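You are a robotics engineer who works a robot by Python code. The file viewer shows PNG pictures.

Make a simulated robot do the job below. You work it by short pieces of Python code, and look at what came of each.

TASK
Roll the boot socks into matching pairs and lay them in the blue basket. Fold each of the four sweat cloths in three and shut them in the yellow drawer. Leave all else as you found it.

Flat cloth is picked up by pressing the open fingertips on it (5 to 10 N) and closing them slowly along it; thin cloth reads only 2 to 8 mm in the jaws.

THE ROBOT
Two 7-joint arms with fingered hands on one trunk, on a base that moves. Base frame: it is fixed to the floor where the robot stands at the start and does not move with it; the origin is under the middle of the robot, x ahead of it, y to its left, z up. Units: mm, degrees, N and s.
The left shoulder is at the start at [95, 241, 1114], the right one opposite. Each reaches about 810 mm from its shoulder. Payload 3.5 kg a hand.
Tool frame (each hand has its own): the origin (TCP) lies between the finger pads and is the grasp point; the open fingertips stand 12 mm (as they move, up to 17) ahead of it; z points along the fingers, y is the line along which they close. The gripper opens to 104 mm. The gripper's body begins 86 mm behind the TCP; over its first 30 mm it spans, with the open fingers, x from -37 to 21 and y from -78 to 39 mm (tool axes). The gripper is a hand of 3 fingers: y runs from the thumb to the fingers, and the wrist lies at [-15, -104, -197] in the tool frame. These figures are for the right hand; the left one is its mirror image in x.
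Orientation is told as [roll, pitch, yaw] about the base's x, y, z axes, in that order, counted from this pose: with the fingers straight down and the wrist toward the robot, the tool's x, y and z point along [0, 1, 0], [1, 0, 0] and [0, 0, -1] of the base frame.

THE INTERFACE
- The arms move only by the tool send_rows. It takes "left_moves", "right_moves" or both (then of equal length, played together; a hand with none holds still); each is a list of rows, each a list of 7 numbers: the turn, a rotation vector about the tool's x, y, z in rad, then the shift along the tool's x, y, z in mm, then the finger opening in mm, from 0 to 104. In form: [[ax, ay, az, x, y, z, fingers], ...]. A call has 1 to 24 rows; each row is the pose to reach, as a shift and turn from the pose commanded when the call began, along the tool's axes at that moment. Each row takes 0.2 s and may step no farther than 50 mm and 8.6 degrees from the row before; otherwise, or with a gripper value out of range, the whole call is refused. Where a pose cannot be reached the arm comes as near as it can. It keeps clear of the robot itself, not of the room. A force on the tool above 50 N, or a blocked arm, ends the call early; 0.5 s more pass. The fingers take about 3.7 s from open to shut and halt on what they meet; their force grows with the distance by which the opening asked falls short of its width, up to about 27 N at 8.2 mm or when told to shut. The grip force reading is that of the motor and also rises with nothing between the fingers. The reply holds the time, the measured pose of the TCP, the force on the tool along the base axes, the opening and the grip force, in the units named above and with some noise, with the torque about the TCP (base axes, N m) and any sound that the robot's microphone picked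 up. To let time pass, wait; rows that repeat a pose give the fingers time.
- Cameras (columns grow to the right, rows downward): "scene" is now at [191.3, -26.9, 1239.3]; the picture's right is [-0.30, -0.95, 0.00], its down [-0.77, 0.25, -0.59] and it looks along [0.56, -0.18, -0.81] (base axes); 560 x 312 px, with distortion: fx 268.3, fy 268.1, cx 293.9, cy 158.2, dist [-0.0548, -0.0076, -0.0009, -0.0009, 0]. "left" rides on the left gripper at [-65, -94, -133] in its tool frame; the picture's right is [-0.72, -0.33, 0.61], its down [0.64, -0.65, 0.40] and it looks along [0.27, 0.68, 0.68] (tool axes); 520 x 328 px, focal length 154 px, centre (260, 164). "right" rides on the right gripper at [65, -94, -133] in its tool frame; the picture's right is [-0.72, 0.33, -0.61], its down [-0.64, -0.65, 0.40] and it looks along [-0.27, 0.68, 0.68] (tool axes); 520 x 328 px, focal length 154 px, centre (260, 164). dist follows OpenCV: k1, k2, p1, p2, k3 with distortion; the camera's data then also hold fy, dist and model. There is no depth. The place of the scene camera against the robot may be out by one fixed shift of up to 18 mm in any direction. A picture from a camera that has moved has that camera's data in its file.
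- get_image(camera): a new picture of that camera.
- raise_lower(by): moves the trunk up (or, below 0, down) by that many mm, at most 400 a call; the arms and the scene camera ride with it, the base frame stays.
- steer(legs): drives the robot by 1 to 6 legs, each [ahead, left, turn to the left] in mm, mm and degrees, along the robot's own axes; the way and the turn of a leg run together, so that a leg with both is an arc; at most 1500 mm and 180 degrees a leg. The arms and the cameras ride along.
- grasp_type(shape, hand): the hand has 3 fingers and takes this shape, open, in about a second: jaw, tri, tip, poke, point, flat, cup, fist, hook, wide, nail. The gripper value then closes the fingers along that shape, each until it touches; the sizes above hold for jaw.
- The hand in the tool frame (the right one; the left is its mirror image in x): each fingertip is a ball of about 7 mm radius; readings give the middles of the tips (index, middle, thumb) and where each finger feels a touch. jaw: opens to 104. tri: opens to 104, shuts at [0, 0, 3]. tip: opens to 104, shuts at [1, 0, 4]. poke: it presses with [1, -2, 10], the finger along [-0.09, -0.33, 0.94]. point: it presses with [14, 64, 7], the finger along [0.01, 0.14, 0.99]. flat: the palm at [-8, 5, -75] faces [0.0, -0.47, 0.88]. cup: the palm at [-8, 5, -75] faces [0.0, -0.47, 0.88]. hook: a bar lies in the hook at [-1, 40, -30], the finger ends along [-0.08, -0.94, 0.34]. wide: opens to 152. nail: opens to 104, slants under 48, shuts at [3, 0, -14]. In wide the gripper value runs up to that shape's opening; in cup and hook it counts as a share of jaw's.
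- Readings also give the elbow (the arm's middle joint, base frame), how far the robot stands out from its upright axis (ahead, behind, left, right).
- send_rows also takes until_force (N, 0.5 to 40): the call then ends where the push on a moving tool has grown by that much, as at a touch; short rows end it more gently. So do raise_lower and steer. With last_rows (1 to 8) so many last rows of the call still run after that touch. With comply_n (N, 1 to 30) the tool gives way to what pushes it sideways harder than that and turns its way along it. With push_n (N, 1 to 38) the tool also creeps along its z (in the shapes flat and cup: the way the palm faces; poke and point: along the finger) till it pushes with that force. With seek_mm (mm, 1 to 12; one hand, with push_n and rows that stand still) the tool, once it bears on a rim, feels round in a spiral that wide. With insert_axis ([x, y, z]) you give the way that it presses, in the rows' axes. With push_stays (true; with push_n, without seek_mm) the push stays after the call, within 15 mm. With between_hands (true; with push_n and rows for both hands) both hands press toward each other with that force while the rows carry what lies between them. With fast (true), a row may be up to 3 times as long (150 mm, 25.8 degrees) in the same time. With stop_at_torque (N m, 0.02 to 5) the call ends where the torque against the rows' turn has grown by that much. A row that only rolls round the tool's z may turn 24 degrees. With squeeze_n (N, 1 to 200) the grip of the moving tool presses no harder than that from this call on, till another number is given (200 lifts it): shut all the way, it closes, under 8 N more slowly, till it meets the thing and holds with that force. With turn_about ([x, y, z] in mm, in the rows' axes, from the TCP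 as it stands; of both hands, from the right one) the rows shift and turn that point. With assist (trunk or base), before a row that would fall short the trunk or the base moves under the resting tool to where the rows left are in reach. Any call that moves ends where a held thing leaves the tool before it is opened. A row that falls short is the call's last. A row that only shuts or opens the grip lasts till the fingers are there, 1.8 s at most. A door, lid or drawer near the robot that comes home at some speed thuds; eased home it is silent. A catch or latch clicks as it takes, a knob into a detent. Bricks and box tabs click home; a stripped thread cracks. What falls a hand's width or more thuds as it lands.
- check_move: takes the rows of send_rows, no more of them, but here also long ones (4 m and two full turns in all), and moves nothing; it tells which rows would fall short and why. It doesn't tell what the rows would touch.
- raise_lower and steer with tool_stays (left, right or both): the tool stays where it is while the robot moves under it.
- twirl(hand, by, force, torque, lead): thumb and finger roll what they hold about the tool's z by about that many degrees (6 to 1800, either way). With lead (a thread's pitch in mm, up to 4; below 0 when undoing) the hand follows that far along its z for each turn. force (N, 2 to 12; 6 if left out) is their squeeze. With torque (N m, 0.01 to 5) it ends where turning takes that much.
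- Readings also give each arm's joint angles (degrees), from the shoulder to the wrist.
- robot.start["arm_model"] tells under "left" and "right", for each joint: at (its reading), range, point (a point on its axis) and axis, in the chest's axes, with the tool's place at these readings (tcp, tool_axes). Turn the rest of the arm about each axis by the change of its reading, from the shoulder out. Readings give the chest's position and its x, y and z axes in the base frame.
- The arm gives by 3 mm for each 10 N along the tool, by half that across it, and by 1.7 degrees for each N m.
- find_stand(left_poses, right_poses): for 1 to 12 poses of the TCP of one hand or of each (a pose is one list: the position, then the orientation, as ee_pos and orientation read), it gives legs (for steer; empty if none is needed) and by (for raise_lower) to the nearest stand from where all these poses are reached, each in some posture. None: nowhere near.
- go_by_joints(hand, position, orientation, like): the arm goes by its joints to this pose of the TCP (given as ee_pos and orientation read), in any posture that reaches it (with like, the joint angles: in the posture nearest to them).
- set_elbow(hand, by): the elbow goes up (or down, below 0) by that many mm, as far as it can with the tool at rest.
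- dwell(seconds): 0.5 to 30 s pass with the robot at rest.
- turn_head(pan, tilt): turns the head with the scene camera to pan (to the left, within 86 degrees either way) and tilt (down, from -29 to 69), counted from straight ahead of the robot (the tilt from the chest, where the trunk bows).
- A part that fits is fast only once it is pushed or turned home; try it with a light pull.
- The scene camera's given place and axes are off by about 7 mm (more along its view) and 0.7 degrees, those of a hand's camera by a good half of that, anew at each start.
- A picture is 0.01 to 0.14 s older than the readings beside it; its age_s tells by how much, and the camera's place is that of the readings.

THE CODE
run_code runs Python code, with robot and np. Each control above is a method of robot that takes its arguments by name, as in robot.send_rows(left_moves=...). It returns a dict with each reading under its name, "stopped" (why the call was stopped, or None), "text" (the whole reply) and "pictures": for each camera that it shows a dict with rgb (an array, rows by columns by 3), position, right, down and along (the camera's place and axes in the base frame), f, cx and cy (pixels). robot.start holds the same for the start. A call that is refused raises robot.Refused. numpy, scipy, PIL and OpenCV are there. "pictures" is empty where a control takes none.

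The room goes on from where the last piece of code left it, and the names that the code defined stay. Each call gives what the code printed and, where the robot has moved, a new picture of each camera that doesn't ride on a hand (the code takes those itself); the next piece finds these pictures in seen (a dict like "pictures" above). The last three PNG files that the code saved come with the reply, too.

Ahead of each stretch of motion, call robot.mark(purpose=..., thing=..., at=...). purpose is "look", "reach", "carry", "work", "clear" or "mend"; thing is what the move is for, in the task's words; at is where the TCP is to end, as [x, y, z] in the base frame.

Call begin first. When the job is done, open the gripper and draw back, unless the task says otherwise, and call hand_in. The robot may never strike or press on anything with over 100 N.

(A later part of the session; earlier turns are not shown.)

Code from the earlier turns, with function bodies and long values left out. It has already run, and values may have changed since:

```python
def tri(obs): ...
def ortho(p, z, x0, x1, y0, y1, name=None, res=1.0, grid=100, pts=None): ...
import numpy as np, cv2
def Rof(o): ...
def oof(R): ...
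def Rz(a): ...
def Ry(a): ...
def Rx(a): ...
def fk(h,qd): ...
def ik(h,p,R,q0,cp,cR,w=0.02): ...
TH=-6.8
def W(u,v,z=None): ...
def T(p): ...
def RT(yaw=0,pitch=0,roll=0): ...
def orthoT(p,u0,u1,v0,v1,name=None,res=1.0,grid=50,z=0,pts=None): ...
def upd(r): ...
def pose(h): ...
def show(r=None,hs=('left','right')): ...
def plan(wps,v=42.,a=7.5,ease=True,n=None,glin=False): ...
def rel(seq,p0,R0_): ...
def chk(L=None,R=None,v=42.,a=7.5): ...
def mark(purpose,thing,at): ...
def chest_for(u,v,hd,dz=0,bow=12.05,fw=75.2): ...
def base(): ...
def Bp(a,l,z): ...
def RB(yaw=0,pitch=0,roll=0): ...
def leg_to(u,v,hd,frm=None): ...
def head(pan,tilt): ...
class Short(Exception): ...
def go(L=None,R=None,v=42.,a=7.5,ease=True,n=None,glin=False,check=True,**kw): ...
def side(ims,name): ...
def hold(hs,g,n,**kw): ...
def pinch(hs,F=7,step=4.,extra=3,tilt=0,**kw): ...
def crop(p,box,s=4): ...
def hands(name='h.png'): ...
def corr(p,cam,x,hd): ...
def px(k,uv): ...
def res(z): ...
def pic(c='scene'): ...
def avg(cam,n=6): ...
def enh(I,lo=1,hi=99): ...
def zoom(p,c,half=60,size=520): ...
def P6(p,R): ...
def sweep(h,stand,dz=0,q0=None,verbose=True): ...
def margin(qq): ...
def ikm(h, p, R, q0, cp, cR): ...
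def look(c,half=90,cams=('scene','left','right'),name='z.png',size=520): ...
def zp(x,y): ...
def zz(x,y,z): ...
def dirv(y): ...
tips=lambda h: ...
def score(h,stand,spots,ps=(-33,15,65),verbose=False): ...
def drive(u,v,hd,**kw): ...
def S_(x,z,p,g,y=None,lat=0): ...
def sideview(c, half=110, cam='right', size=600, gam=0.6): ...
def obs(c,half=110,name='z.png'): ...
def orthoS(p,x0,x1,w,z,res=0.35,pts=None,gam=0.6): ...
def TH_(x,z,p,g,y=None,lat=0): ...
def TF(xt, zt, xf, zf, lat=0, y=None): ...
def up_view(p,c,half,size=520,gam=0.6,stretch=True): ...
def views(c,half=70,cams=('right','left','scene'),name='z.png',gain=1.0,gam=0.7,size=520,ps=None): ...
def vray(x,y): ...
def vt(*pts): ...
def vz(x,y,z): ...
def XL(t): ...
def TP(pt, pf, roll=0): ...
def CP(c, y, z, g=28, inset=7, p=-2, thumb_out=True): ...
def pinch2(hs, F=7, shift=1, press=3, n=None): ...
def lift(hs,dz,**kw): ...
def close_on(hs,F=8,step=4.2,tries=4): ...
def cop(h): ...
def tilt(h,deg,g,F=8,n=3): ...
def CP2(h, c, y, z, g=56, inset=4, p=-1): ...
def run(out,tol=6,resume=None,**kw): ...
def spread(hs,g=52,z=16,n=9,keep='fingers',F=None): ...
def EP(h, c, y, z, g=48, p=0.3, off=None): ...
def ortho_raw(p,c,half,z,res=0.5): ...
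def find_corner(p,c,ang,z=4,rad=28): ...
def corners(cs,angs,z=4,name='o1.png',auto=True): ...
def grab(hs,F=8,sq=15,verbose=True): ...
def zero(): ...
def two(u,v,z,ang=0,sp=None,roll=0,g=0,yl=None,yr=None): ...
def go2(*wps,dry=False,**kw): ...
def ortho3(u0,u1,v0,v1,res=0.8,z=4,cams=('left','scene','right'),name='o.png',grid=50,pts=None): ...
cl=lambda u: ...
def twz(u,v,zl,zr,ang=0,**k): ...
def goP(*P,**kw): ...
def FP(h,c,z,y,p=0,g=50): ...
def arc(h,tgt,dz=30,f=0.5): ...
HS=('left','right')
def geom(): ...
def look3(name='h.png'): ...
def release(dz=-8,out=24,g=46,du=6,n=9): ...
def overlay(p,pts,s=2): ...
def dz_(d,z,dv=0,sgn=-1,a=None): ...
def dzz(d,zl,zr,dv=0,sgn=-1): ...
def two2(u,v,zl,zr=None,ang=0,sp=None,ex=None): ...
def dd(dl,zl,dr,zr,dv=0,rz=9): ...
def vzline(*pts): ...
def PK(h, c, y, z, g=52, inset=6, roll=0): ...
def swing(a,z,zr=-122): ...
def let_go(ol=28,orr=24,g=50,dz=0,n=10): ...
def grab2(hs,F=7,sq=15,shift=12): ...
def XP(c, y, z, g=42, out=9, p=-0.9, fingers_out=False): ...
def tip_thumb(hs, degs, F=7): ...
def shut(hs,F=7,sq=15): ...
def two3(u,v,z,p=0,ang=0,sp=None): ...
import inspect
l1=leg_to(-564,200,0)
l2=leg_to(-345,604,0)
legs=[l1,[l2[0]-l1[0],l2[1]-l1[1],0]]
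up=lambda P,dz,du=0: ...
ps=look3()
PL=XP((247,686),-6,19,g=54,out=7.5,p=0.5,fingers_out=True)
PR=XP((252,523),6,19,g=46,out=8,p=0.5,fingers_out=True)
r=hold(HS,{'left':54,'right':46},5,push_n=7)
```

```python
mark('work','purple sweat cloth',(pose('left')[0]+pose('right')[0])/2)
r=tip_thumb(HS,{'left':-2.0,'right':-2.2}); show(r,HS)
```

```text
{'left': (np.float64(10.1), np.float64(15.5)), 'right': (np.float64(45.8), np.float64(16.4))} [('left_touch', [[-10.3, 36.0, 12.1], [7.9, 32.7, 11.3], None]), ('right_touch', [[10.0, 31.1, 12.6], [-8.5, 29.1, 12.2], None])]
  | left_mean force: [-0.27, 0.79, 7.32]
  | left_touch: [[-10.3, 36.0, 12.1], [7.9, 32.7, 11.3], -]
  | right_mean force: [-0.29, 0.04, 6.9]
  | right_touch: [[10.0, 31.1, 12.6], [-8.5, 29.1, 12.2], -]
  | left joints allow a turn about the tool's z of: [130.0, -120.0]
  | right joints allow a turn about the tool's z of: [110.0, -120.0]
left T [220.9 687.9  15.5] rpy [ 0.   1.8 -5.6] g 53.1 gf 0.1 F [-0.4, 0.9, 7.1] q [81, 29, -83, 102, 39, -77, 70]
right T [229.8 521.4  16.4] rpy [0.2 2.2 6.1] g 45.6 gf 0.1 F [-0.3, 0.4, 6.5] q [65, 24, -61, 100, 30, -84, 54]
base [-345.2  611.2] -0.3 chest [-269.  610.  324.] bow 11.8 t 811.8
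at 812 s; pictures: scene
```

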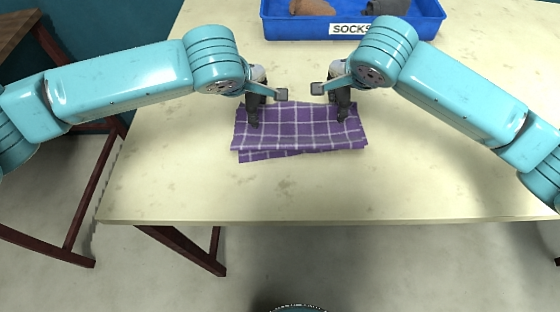

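```python
r=shut(HS); show(r,HS)
hands('g.png')
print(geom())
m,ang,SP,_,_,_=geom()
RR={h:Rz(-ang)@pose(h)[1] for h in HS}
mark('carry','purple sweat cloth',W(m[0]-10,m[1],60))
r=goP(two3(m[0]-8,m[1],60,0,ang),v=14,resume=True,tol=9); show(r,HS)
ps=look3()
```

```text
| left_mean force: [0.03, 0.18, 6.74]
  | left_touch: [[-9.9, 9.6, 11.2], -, -]
  | right_mean force: [-0.13, 0.17, 6.82]
  | right_touch: [[10.1, 8.7, 10.6], -, -]
  | left joints allow a turn about the tool's z of: [130.0, -120.0]
  | right joints allow a turn about the tool's z of: [110.0, -120.0]
left T [221.1 688.3  14.2] rpy [ 0.   2.1 -5.7] g 9.0 gf 15.5 F [1.1, 0.3, 8.0] q [81, 29, -83, 102, 39, -77, 70]
right T [230.2 521.2  14.8] rpy [0.1 2.4 6. ] g 8.4 gf 15.3 F [0.1, -0.2, 7.8] q [65, 24, -61, 99, 30, -84, 53]
base [-345.2  611.2] -0.3 chest [-268.  610.  324.] bow 11.8 t 818.3
(array([225.6, 604.8,  14.5]), np.float64(3.1339641759604433), np.float64(167.34243335149634), np.float64(81.16603582403955), np.float64(-87.13396417596044), -0.3)
  | left joints allow a turn about the tool's z of: [140.0, -130.0]
  | right joints allow a turn about the tool's z of: [120.0, -130.0]
left T [212.9 688.3  55. ] rpy [ 0.2  2.5 -5.7] g 7.5 gf 14.9 F [-0.7, 0.2, -0.3] q [84, 30, -80, 106, 43, -83, 70]
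right T [221.5 520.6  55.5] rpy [-0.   2.8  6. ] g 6.9 gf 15.1 F [-0.3, 0.9, -0.4] q [68, 24, -58, 104, 33, -91, 54]
base [-345.2  611.2] -0.3 chest [-267.  610.  324.] bow 11.8 t 820.2
at 820 s; pictures: scene, g.png, h.png, s.png
```

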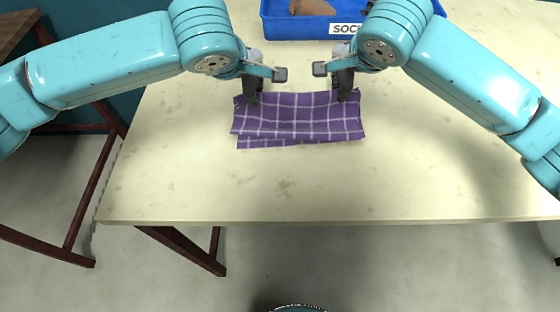

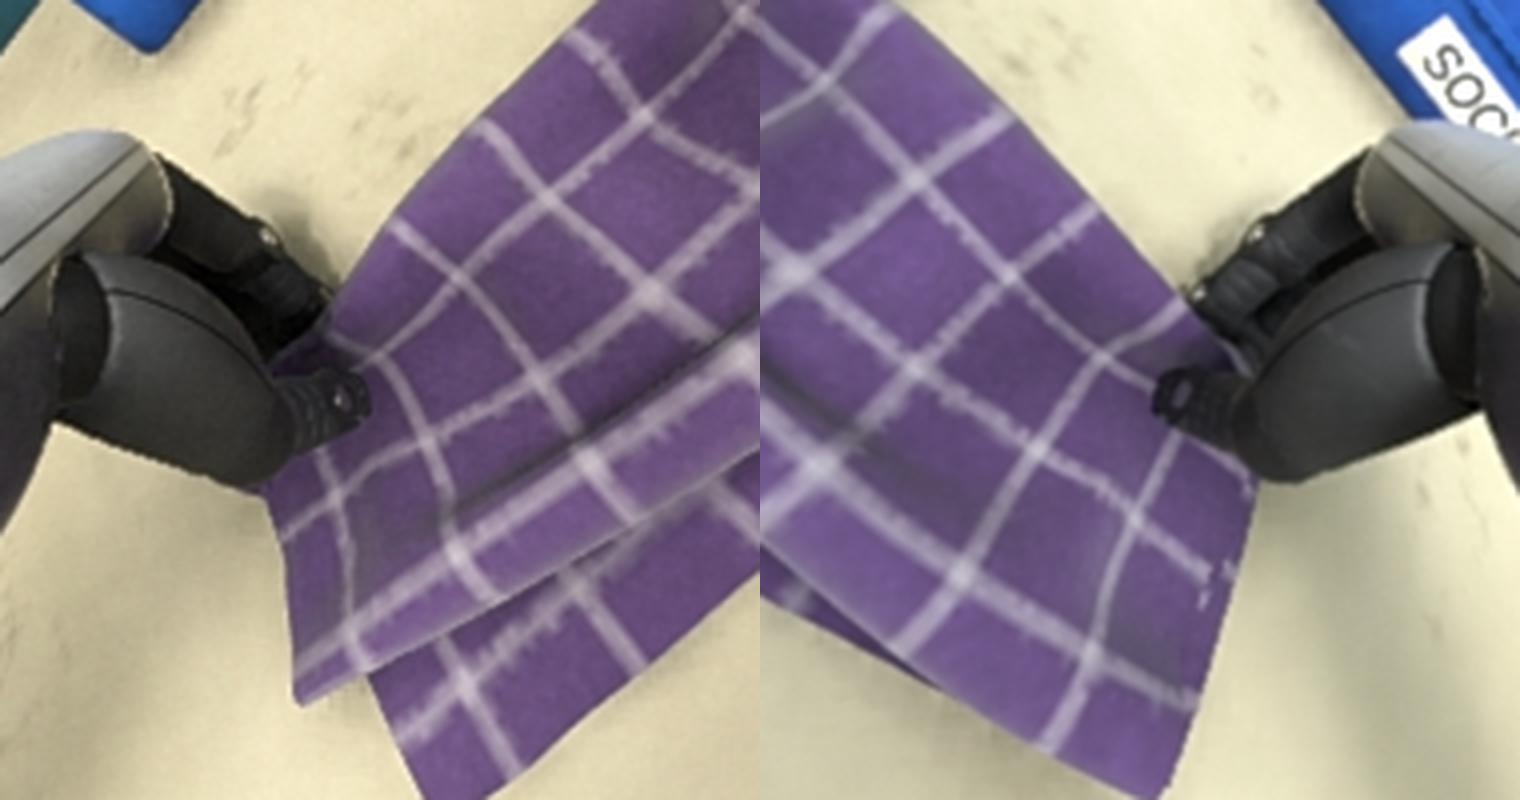

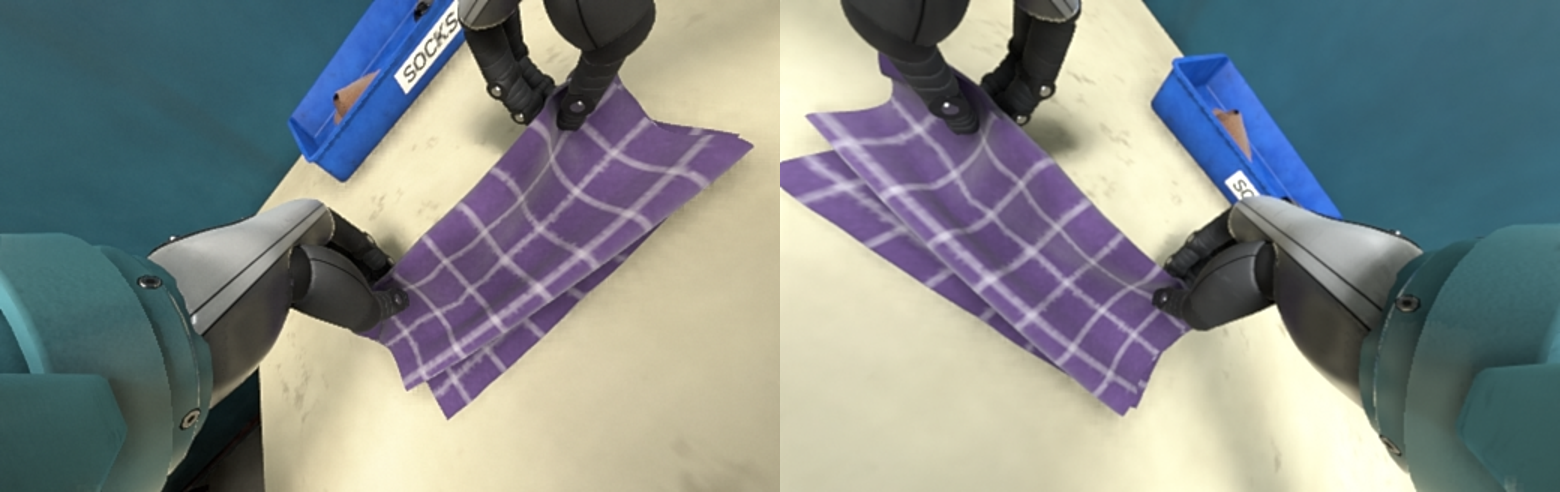

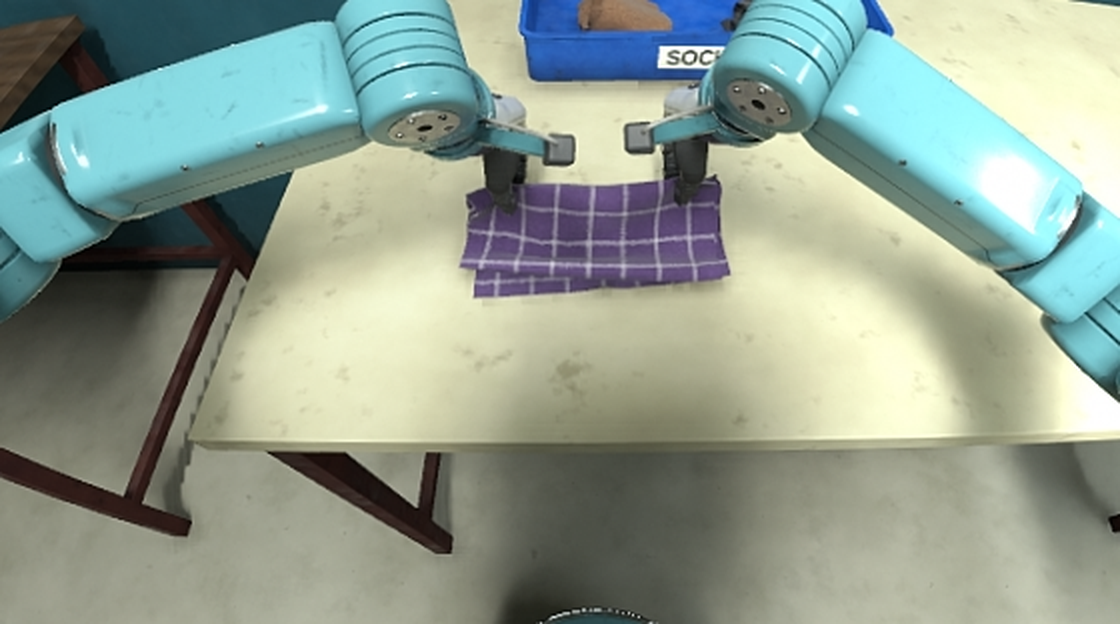

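```python
print('start in table frame',T(np.zeros(3)),TH)
mark('carry','purple sweat cloth',W(165,605,140))
r=goP(two3(190,605,100,2,2),two3(165,605,140,3,0),v=16,resume=True,tol=9); show(r,HS)
ps=look3()
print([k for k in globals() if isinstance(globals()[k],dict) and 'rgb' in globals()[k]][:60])
import os; print(sorted(os.listdir('.'))[:80])
```

```text
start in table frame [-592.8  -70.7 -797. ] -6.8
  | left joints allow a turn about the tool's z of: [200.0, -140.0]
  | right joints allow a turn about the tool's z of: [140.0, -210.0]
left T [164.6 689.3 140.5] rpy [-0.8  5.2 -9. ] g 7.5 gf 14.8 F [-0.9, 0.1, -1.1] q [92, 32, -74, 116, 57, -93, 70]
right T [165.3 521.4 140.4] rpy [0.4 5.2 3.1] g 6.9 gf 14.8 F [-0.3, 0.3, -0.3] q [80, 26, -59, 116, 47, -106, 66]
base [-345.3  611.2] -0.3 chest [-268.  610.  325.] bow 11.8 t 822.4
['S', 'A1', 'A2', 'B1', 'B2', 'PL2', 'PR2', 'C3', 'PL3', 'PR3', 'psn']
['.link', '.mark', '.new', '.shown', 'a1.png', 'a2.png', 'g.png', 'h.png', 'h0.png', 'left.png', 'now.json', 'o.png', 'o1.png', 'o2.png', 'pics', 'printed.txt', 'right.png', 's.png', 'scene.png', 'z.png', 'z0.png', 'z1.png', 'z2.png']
at 823 s; pictures: scene, h.png, s.png
```

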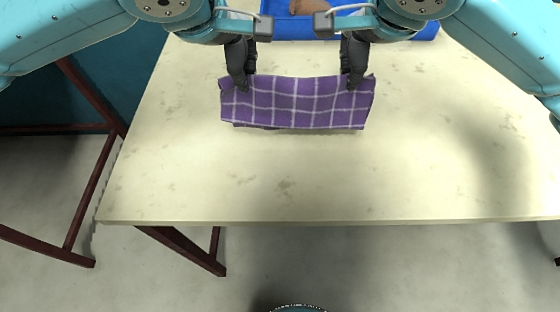

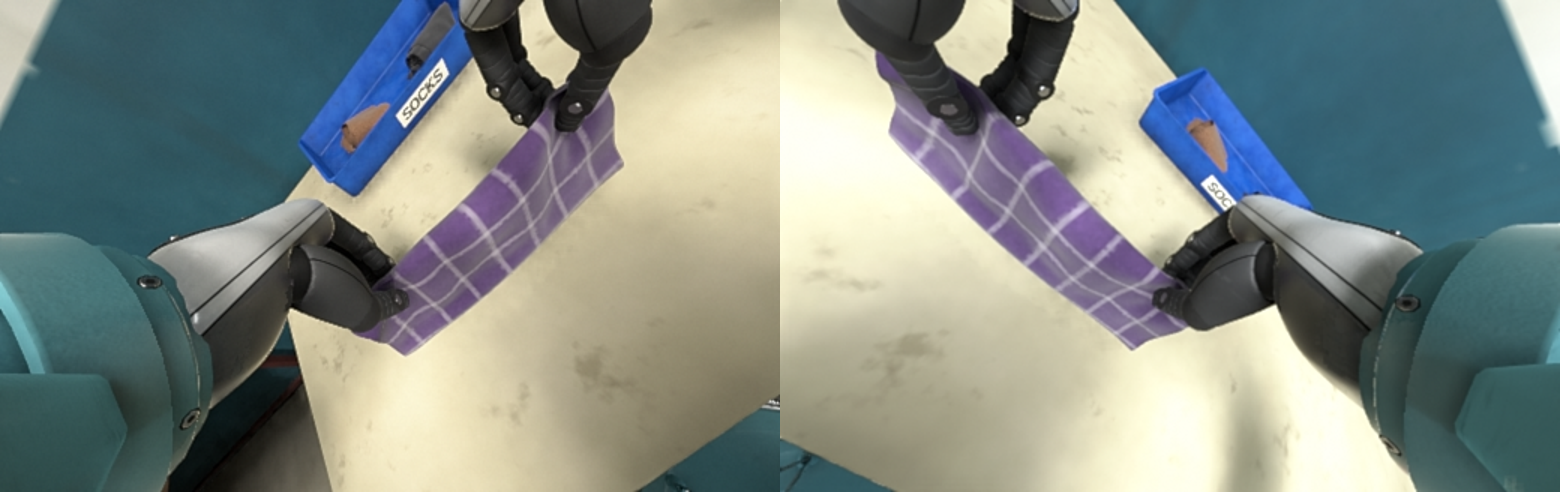

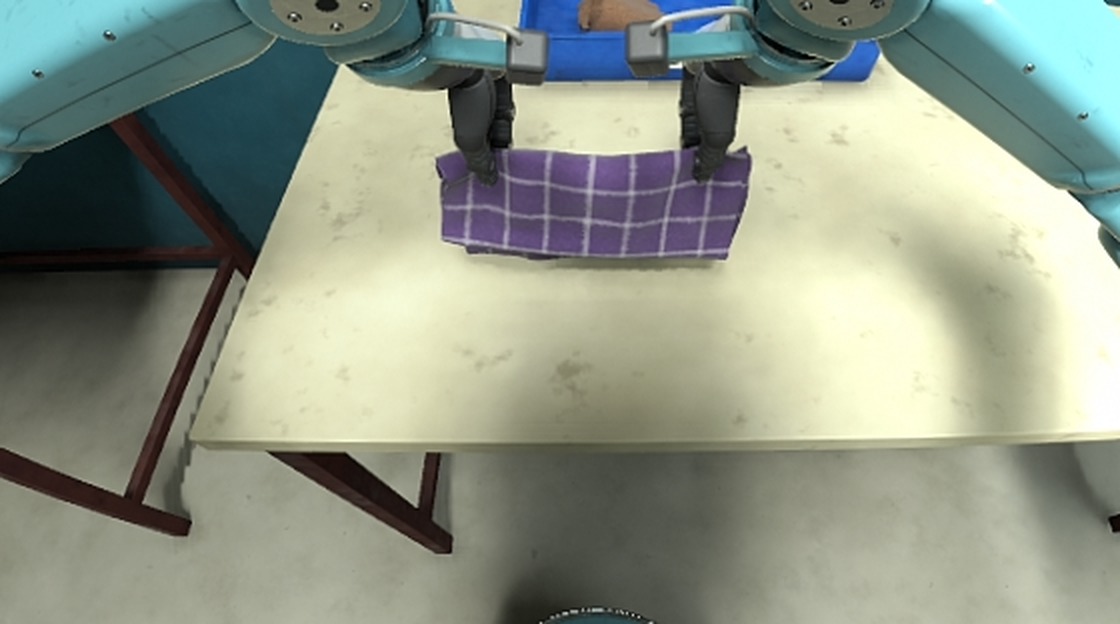

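```python
mark('carry','purple sweat cloth',W(-185,-342,140))
l1=leg_to(-685,220,0); l2=leg_to(-690,-340,0)
legs=[l1,[l2[0]-l1[0],l2[1]-l1[1],0]]
print(legs)
r=upd(robot.steer(legs=legs)); show(r,HS); print(r['stopped']); print([l for l in r['text'].split('\n') if 'crawl' in l or 'short' in l or 'sound' in l])
ps=look3()
print(geom())
orthoT(ps[1],-340,40,-560,-110,'o.png',res=0.5,z=-135,grid=50)
```

```text
[[-338.6757653910064, -392.1032233988794, 0.2999999999999998], [-3.533912005171487, -560.0118105756424, 0]]
left T [-185.2 -267.2  140.1] rpy [-0.8  5.2 -9. ] g 7.5 gf 14.6 F [0.0, 0.2, -0.4] q [92, 32, -74, 116, 57, -93, 70]
right T [-184.8 -435.   139.7] rpy [0.4 5.3 3.1] g 6.9 gf 15.5 F [-0.6, 0.2, 0.4] q [79, 26, -59, 116, 47, -106, 66]
base [-692.6 -346.8] -0.2 chest [-618. -346.  324.] bow 11.8 t 829.5
None
[]
(array([-185. , -351.1,  139.9]), np.float64(0.12805590177116244), np.float64(167.8366467729858), np.float64(80.87194409822884), np.float64(-87.02805590177117), -0.0)
at 830 s; pictures: scene, h.png, s.png, o.png
```

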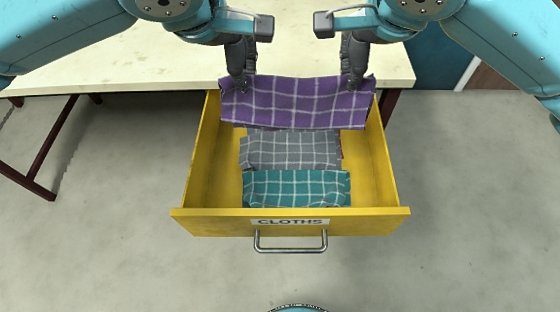

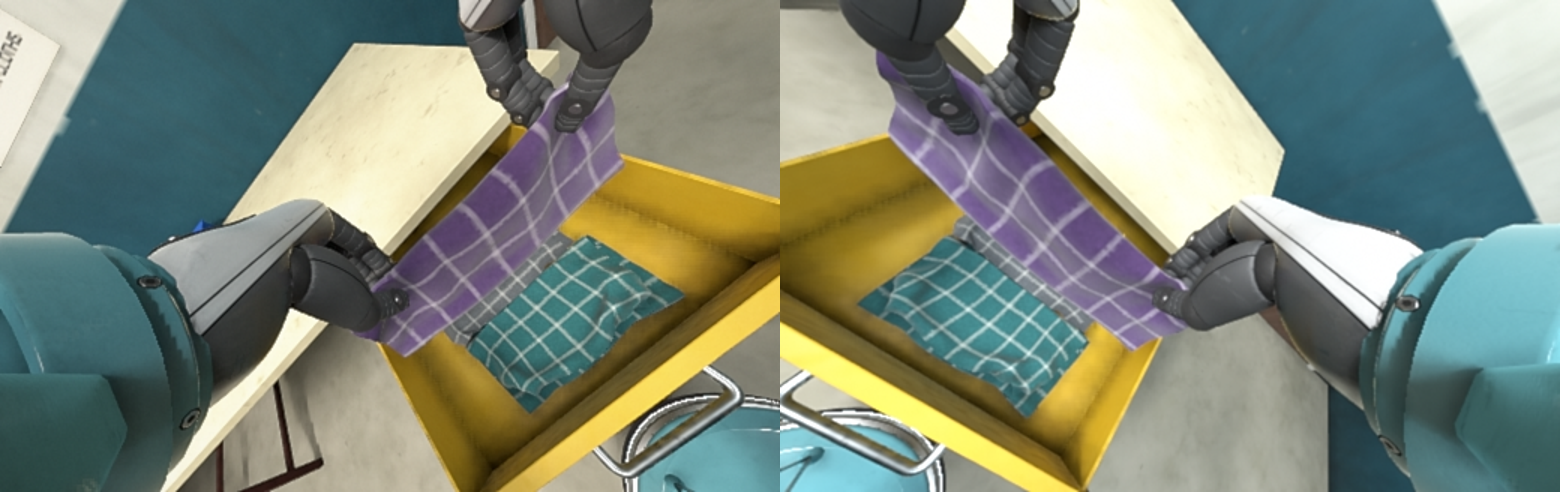

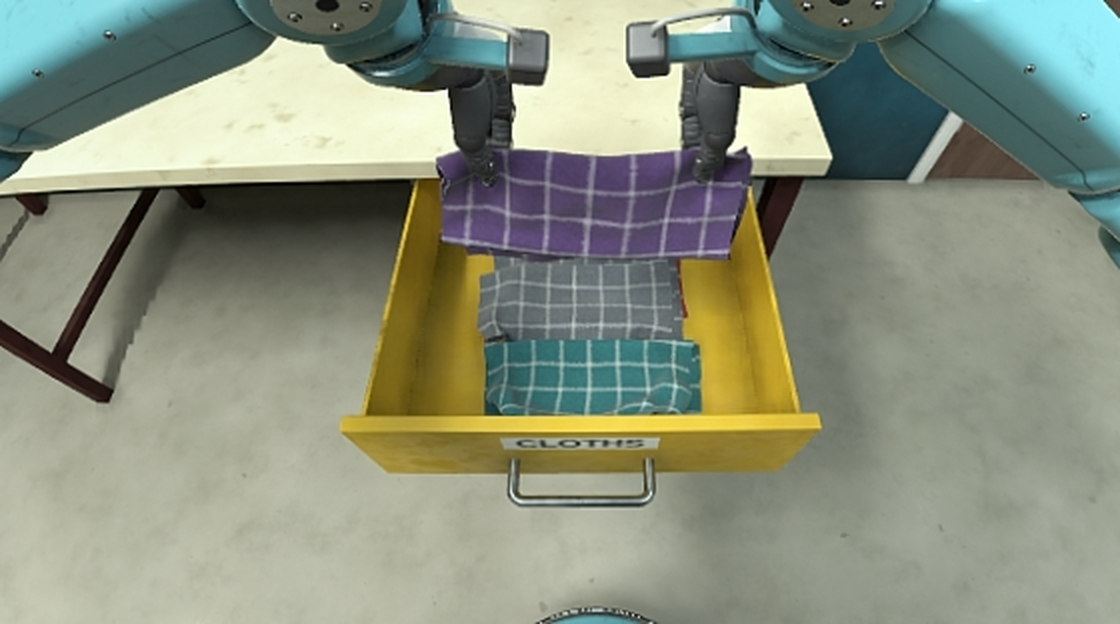

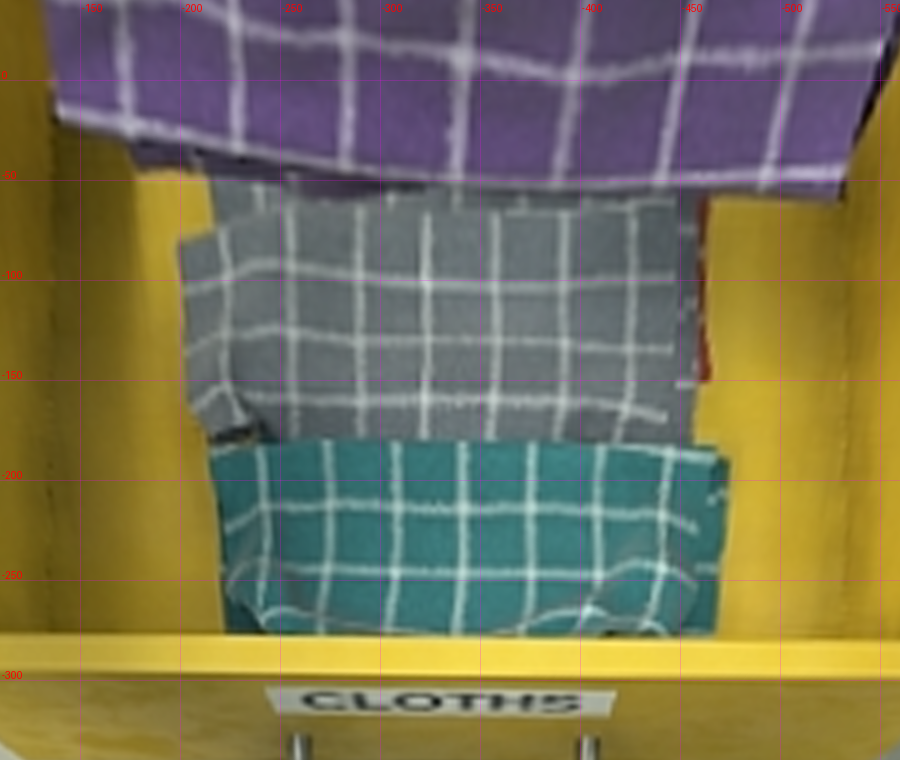

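```python
def tri3(*a):
    A=np.zeros((3,3));b=np.zeros(3);rs=[]
    for p,x,y in a:
        xn,yn=(x-p['cx'])/p['f'],(y-p['cy'])/p['f']
        if p['rgb'].shape[1]==560:
            import cv2
            xn,yn=cv2.undistortPoints(np.array([[[x,y]]],float),np.array([[268.3,0,293.9],[0,268.1,158.2],[0,0,1]]),np.array([-0.0548,-0.0076,-0.0009,-0.0009,0]))[0,0]
        d=np.array(p['along'])+xn*np.array(p['right'])+yn*np.array(p['down']); d/=np.linalg.norm(d); o=np.array(p['position'])
        M=np.eye(3)-np.outer(d,d);A+=M;b+=M@o;rs.append((o,M))
    X=np.linalg.solve(A,b); return T(X).round(1),[round(float(np.linalg.norm(M@(X-o))),1) for o,M in rs]
l,s,rr=ps
print('right corner',tri3((l,624/1.5,165/1.5),(rr,352/1.5,350/1.5),(s,728/2,258/2)))
print('left corner',tri3((l,405/1.5,355/1.5),(rr,109/1.5,133/1.5),(s,441/2,238/2)))
print('teal front right',tri3((l,683/1.5,295/1.5),(rr,252/1.5,415/1.5)))
print('teal front left',tri3((l,531/1.5,413/1.5),(rr,79/1.5,303/1.5)))
print('handle L corner',tri3((l,627/1.5,470/1.5),(s,515/2,501/2)))
print('handle R corner',tri3((rr,157/1.5,468/1.5),(s,648/2,500/2),(l,738/1.5,395/1.5)))
```

```text
right corner (array([-207.7, -469.1,   54.9]), [0.3, 0.5, 0.4])
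left corner (array([-198.6, -216.4,   76.3]), [0.4, 0.9, 0.6])
teal front right (array([-304.8, -482.3, -194. ]), [1.7, 1.7])
teal front left (array([-296.5, -226.2, -147. ]), [1.0, 1.0])
handle L corner (array([-376.9, -269.1, -117.6]), [2.3, 2.3])
handle R corner (array([-376.6, -405.7, -125.7]), [10.8, 4.9, 7.1])
at 830 s; pictures: none, as the robot has not moved
```

```python
mark('carry','purple sweat cloth',W(-205,-351,-98))
r=goP(two3(-240,-351,60,3),two3(-272,-351,-5,3),two3(-270,-351,-42,3),two3(-243,-351,-72,4),two3(-207,-351,-96,6),v=[26,22,13,13,13],resume=True,tol=9); show(r,HS)
ps=look3()
```

```text
| left joints allow a turn about the tool's z of: [50.0, -140.0]
  | right joints allow a turn about the tool's z of: [130.0, -150.0]
left T [-207.2 -267.4  -96.1] rpy [-0.9  7.8 -8.9] g 7.5 gf 15.1 F [-0.2, 0.1, 0.0] q [70, 31, -92, 105, 30, -70, 76]
right T [-207.  -434.8  -95.2] rpy [0.3 8.1 3. ] g 6.9 gf 15.2 F [-0.7, 0.3, 0.1] q [59, 29, -78, 104, 25, -79, 71]
base [-692.6 -347.2] -0.2 chest [-618. -347.  324.] bow 11.8 t 834.0
at 834 s; pictures: scene, h.png, s.png
```

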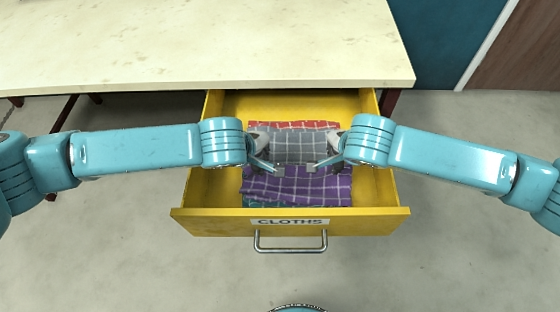

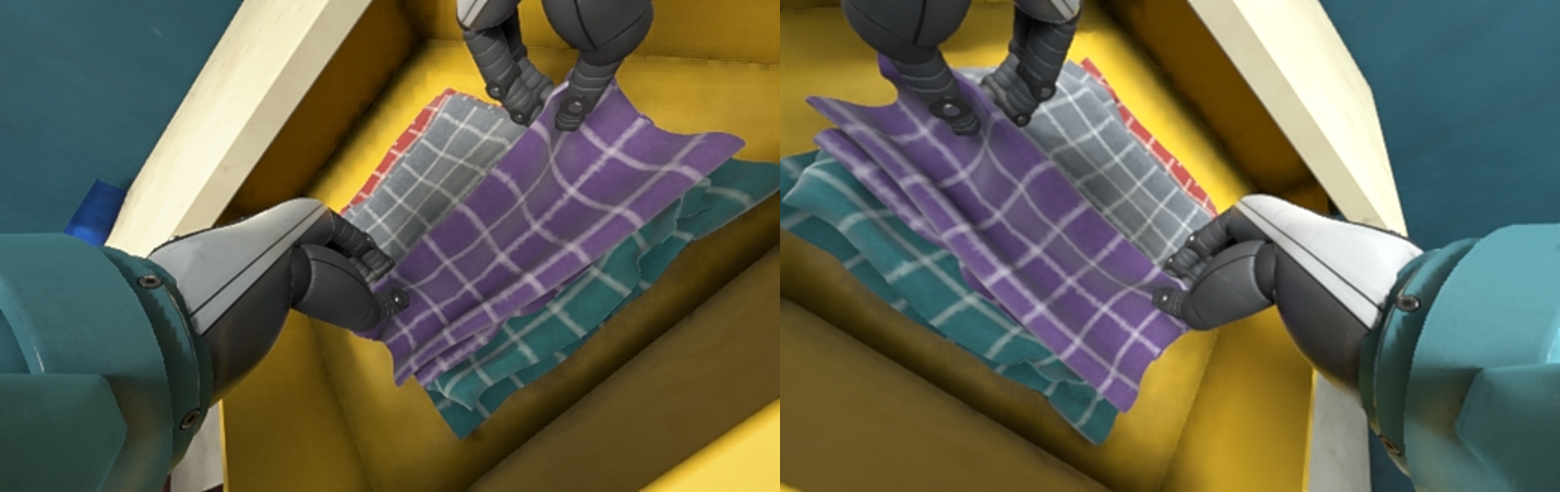

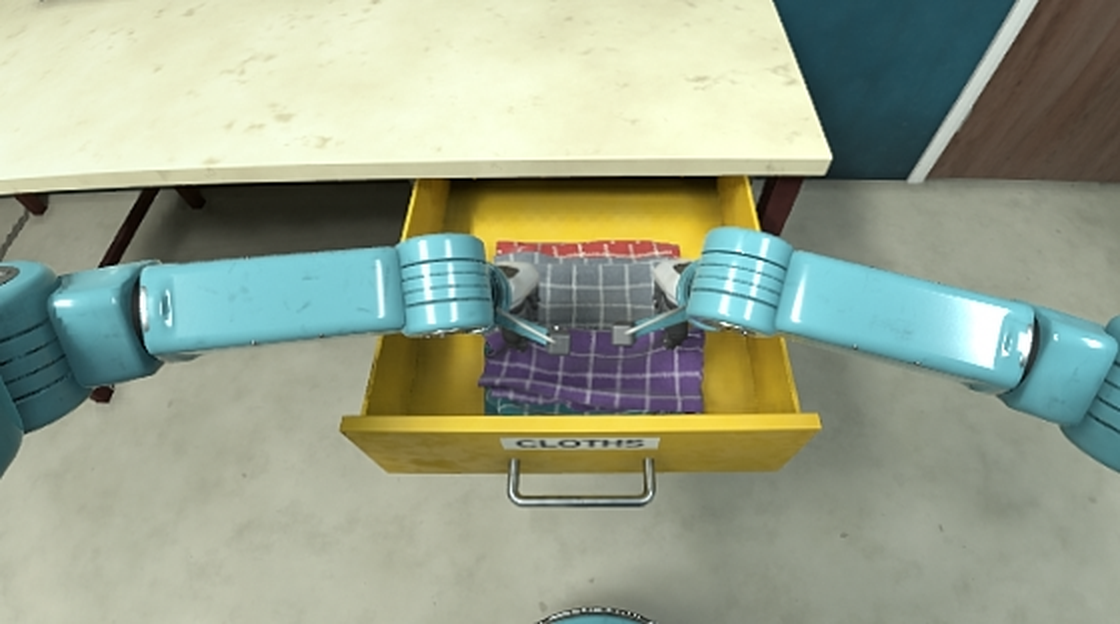

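```python
l,s,rr=ps
print('right corner',tri3((l,745/1.5,143/1.5),(rr,348/1.5,412/1.5),(s,703/2,410/2)))
print('left corner',tri3((l,400/1.5,385/1.5),(rr,27/1.5,98/1.5),(s,478/2,384/2)))
views(W(-255,-260,-120),80,ps=[rr,s,l],name='z.png')
```

```text
right corner (array([-279.8, -468.3, -127.4]), [1.8, 0.9, 1.4])
left corner (array([-248.1, -217.7, -119.2]), [1.2, 0.3, 1.5])
at 834 s; pictures: z.png
```

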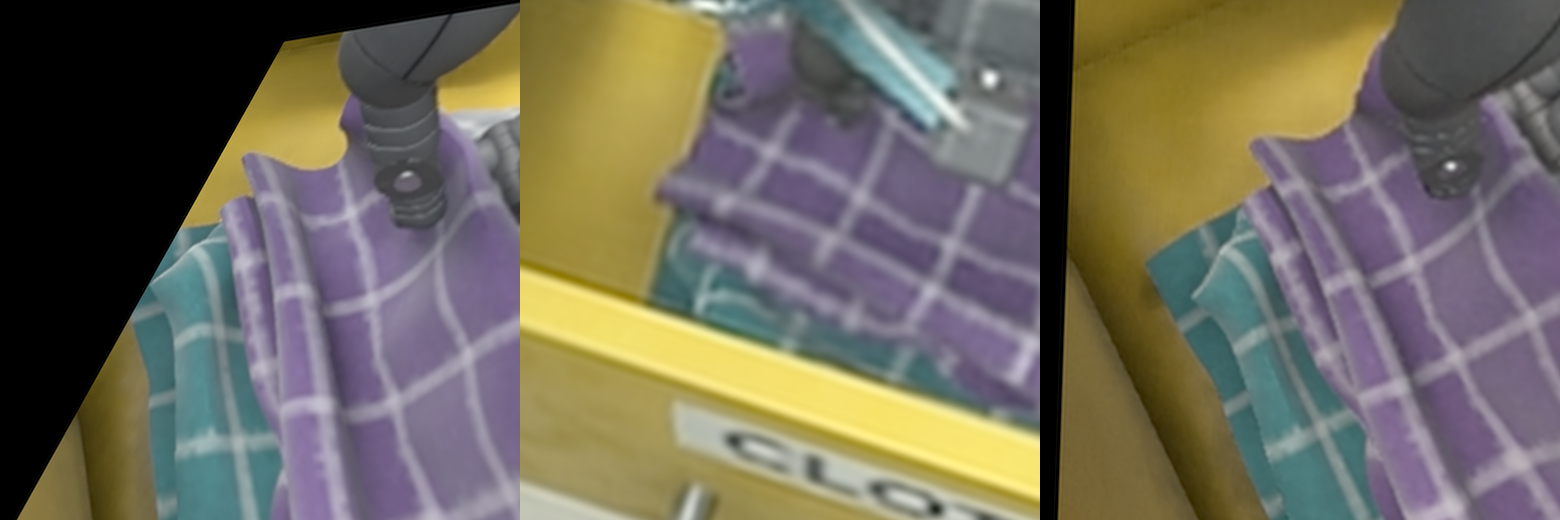

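```python
r=goP(two3(-180,-350,-97,6,-4),v=8,resume=True,tol=9); show(r,HS)
ps=look3(); l,s,rr=ps
views(W(-235,-260,-120),80,ps=[rr,s,l],name='z.png')
```

```text
| left joints allow a turn about the tool's z of: [110.0, -120.0]
  | right joints allow a turn about the tool's z of: [110.0, -130.0]
left T [-173.9 -265.9  -97.4] rpy [ -1.3   8.2 -13. ] g 7.5 gf 15.0 F [-0.2, 0.3, -0.2] q [73, 30, -92, 97, 36, -63, 68]
right T [-186.  -433.1  -97.5] rpy [ 0.3  8.7 -1.3] g 6.9 gf 14.4 F [-0.1, 0.1, 0.0] q [60, 26, -76, 99, 26, -79, 72]
base [-692.6 -347.2] -0.2 chest [-618. -346.  324.] bow 11.8 t 836.1
at 836 s; pictures: scene, h.png, s.png, z.png
```

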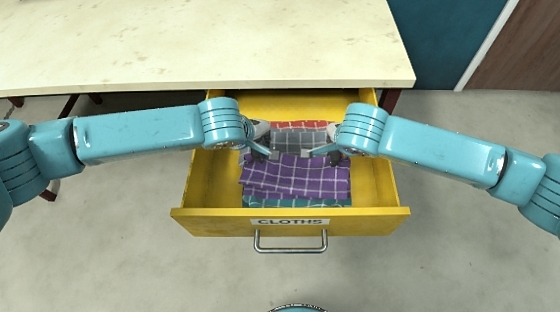

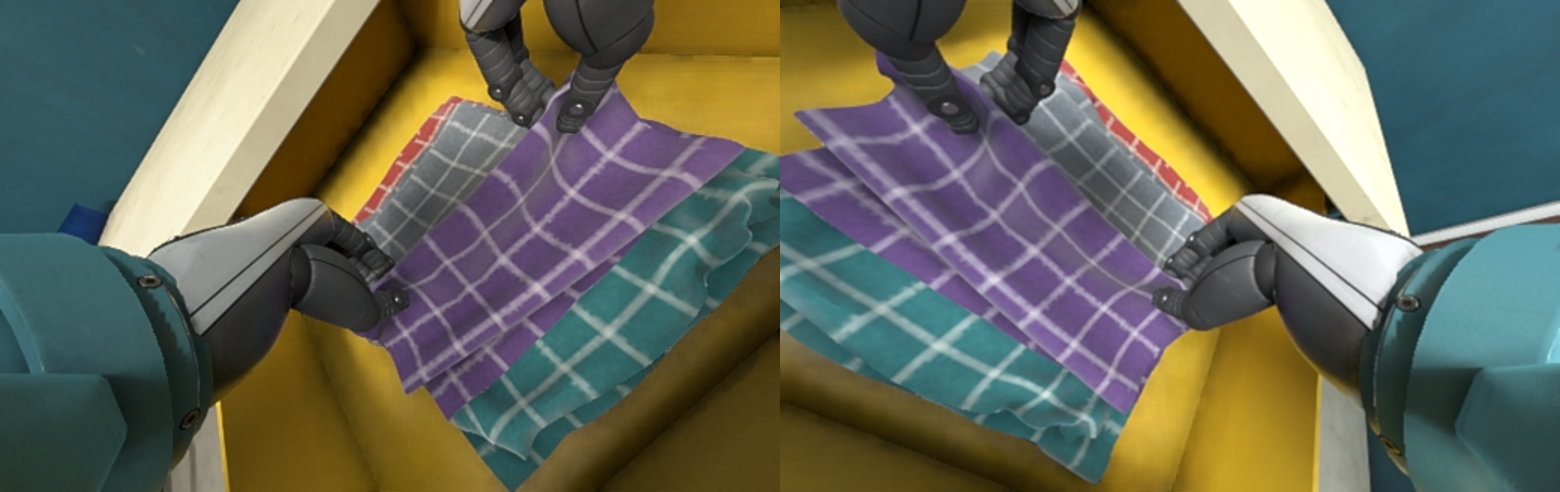

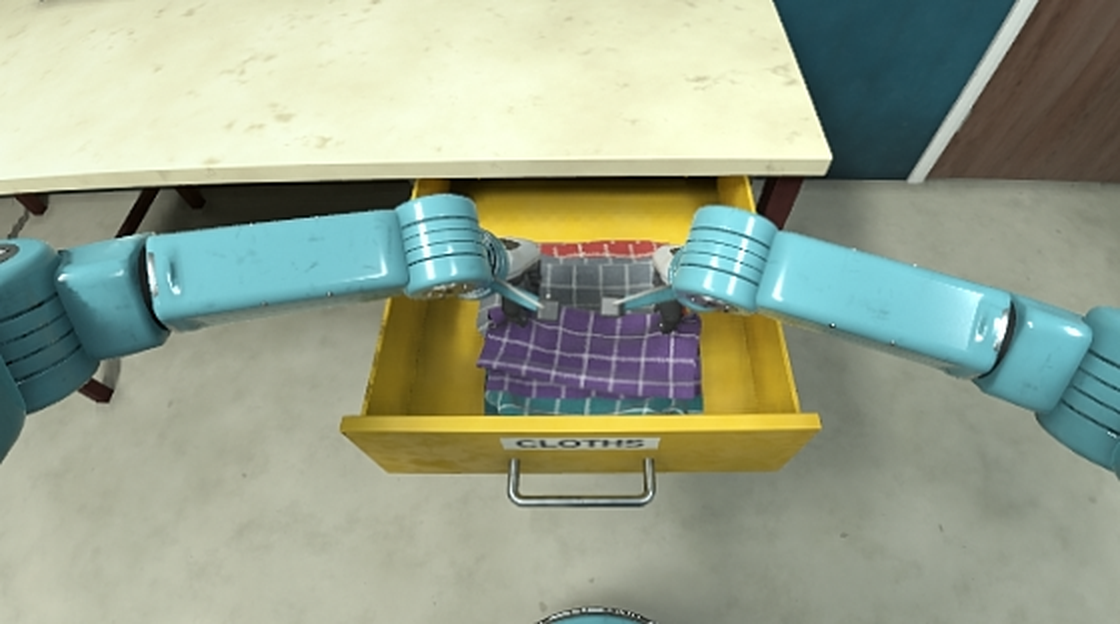

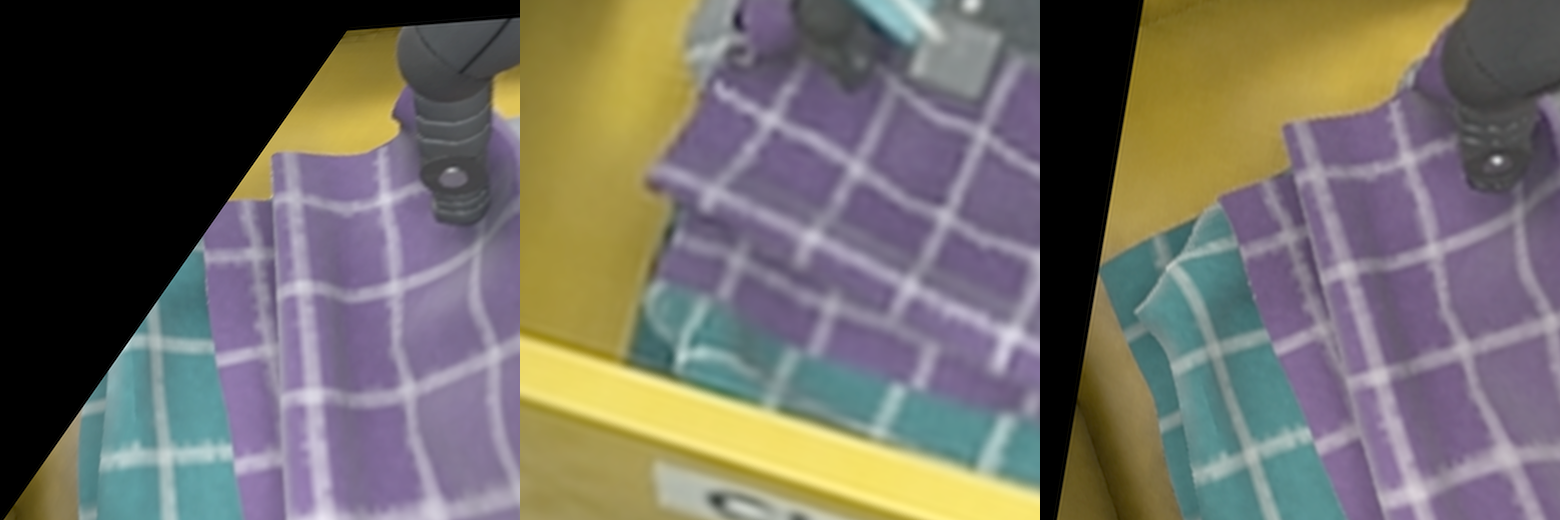

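```python
mark('clear','purple sweat cloth',W(-165,-350,-100))
d=Rz(TH)@np.array([12,0,-5.])
r=go(L=[(pose('left')[0]+d,pose('left')[1],34)],R=[(pose('right')[0]+d,pose('right')[1],34)],n=7,glin=True,check=False,ease=False,resume=True)
show(r,HS)
ps=look3()
```

```text
| left joints allow a turn about the tool's z of: [100.0, -110.0]
  | right joints allow a turn about the tool's z of: [100.0, -120.0]
left T [-162.2 -265.3 -102. ] rpy [ -1.3   8.3 -13. ] g 31.2 gf 0.1 F [0.1, 0.3, -0.4] q [73, 29, -91, 93, 37, -62, 66]
right T [-174.  -432.9 -102.5] rpy [ 0.3  8.7 -1.2] g 32.7 gf 0.1 F [-0.8, 0.2, 0.2] q [61, 25, -77, 95, 27, -77, 72]
base [-692.6 -347.2] -0.2 chest [-617. -347.  324.] bow 11.9 t 837.9
at 838 s; pictures: scene, h.png, s.png
```

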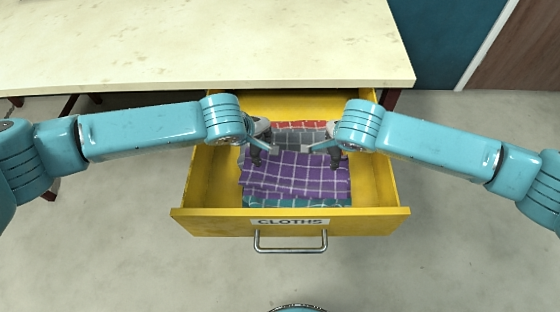

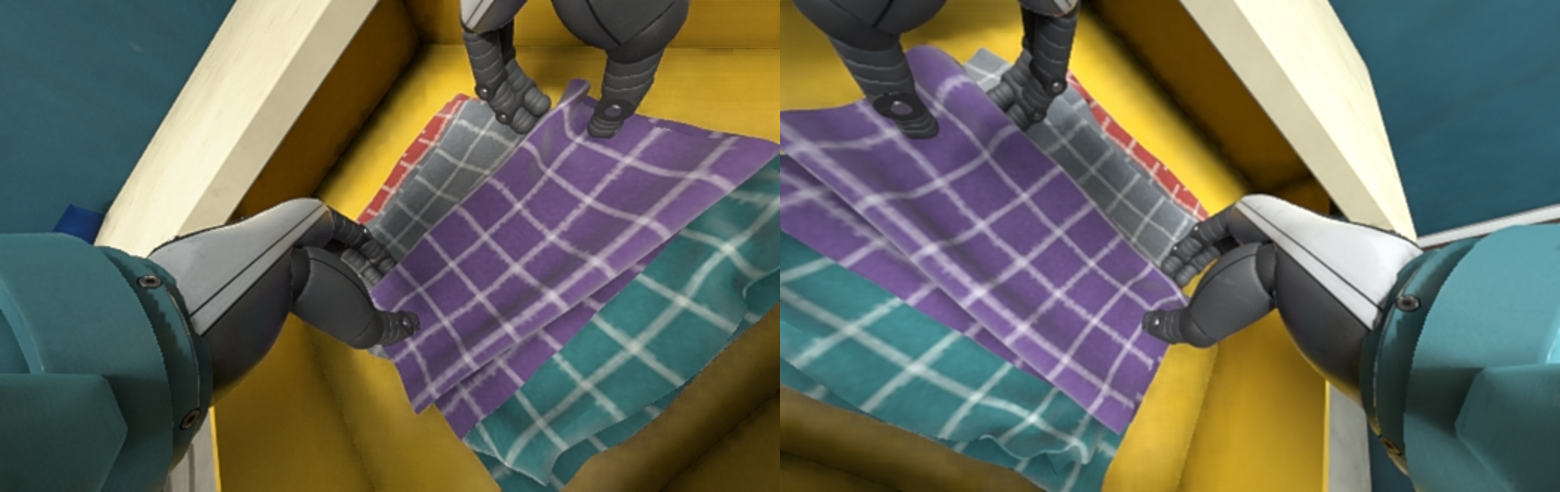

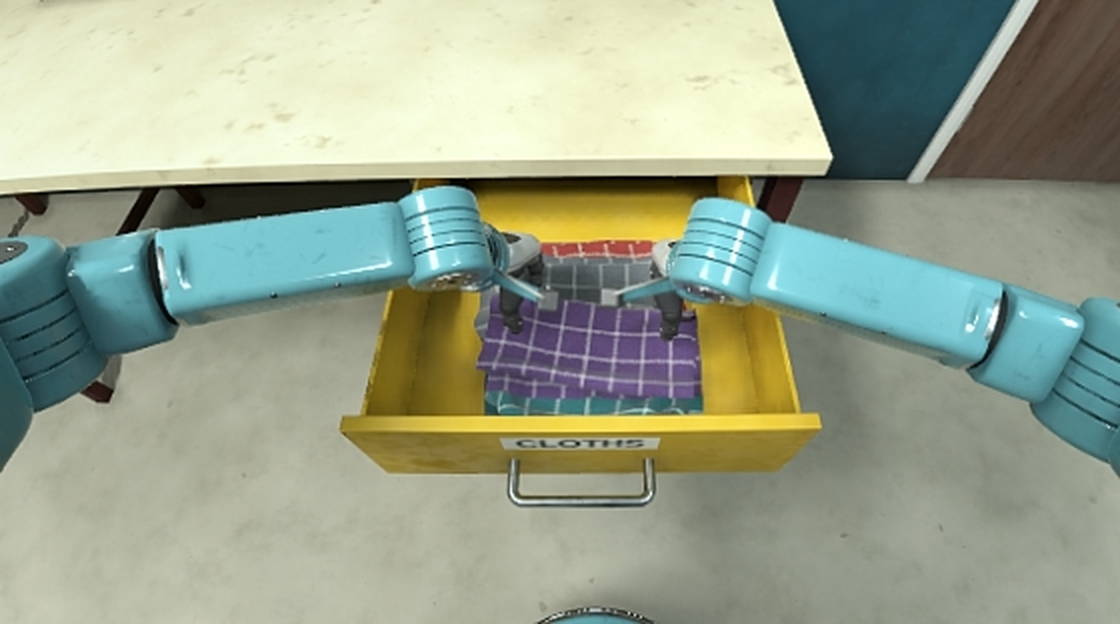

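```python
mark('clear','purple sweat cloth',W(-170,-350,60))
pl,pr=T(pose('left')[0]),T(pose('right')[0]); Rl,Rr_=pose('left')[1],pose('right')[1]
r=go(L=[(W(pl[0]+20,pl[1],-97),Rl,38),(W(pl[0]+28,pl[1]+3,-65),Rl,40),(W(-175,-205,45),RT(-8,-8),44)],
     R=[(W(pr[0]+20,pr[1],-97),Rr_,38),(W(pr[0]+28,pr[1]-3,-65),Rr_,40),(W(-190,-490,45),RT(4,-12),40)],v=[10,18,36],glin=True,resume=True)
show(r,HS)
ps=look3()
side([orthoT(p,-330,10,-500,-180,None,res=0.6,z=-128,grid=50) for p in ps],'o.png')
```

```text
| left joints allow a turn about the tool's z of: [230.0, -100.0]
  | right joints allow a turn about the tool's z of: [40.0, -250.0]
left T [-175.4 -204.8   44.5] rpy [-0.2 -8.2 -7.8] g 41.4 gf 0.0 F [-1.1, -0.4, -0.3] q [80, 48, -85, 126, 27, -76, 77]
right T [-189.3 -488.9   44.6] rpy [ -0.1 -11.8   3.9] g 39.0 gf 0.1 F [-0.3, 0.5, -0.4] q [66, 45, -73, 130, 17, -85, 74]
base [-692.6 -347.2] -0.2 chest [-618. -346.  325.] bow 11.8 t 840.9
at 841 s; pictures: scene, h.png, s.png, o.png
```

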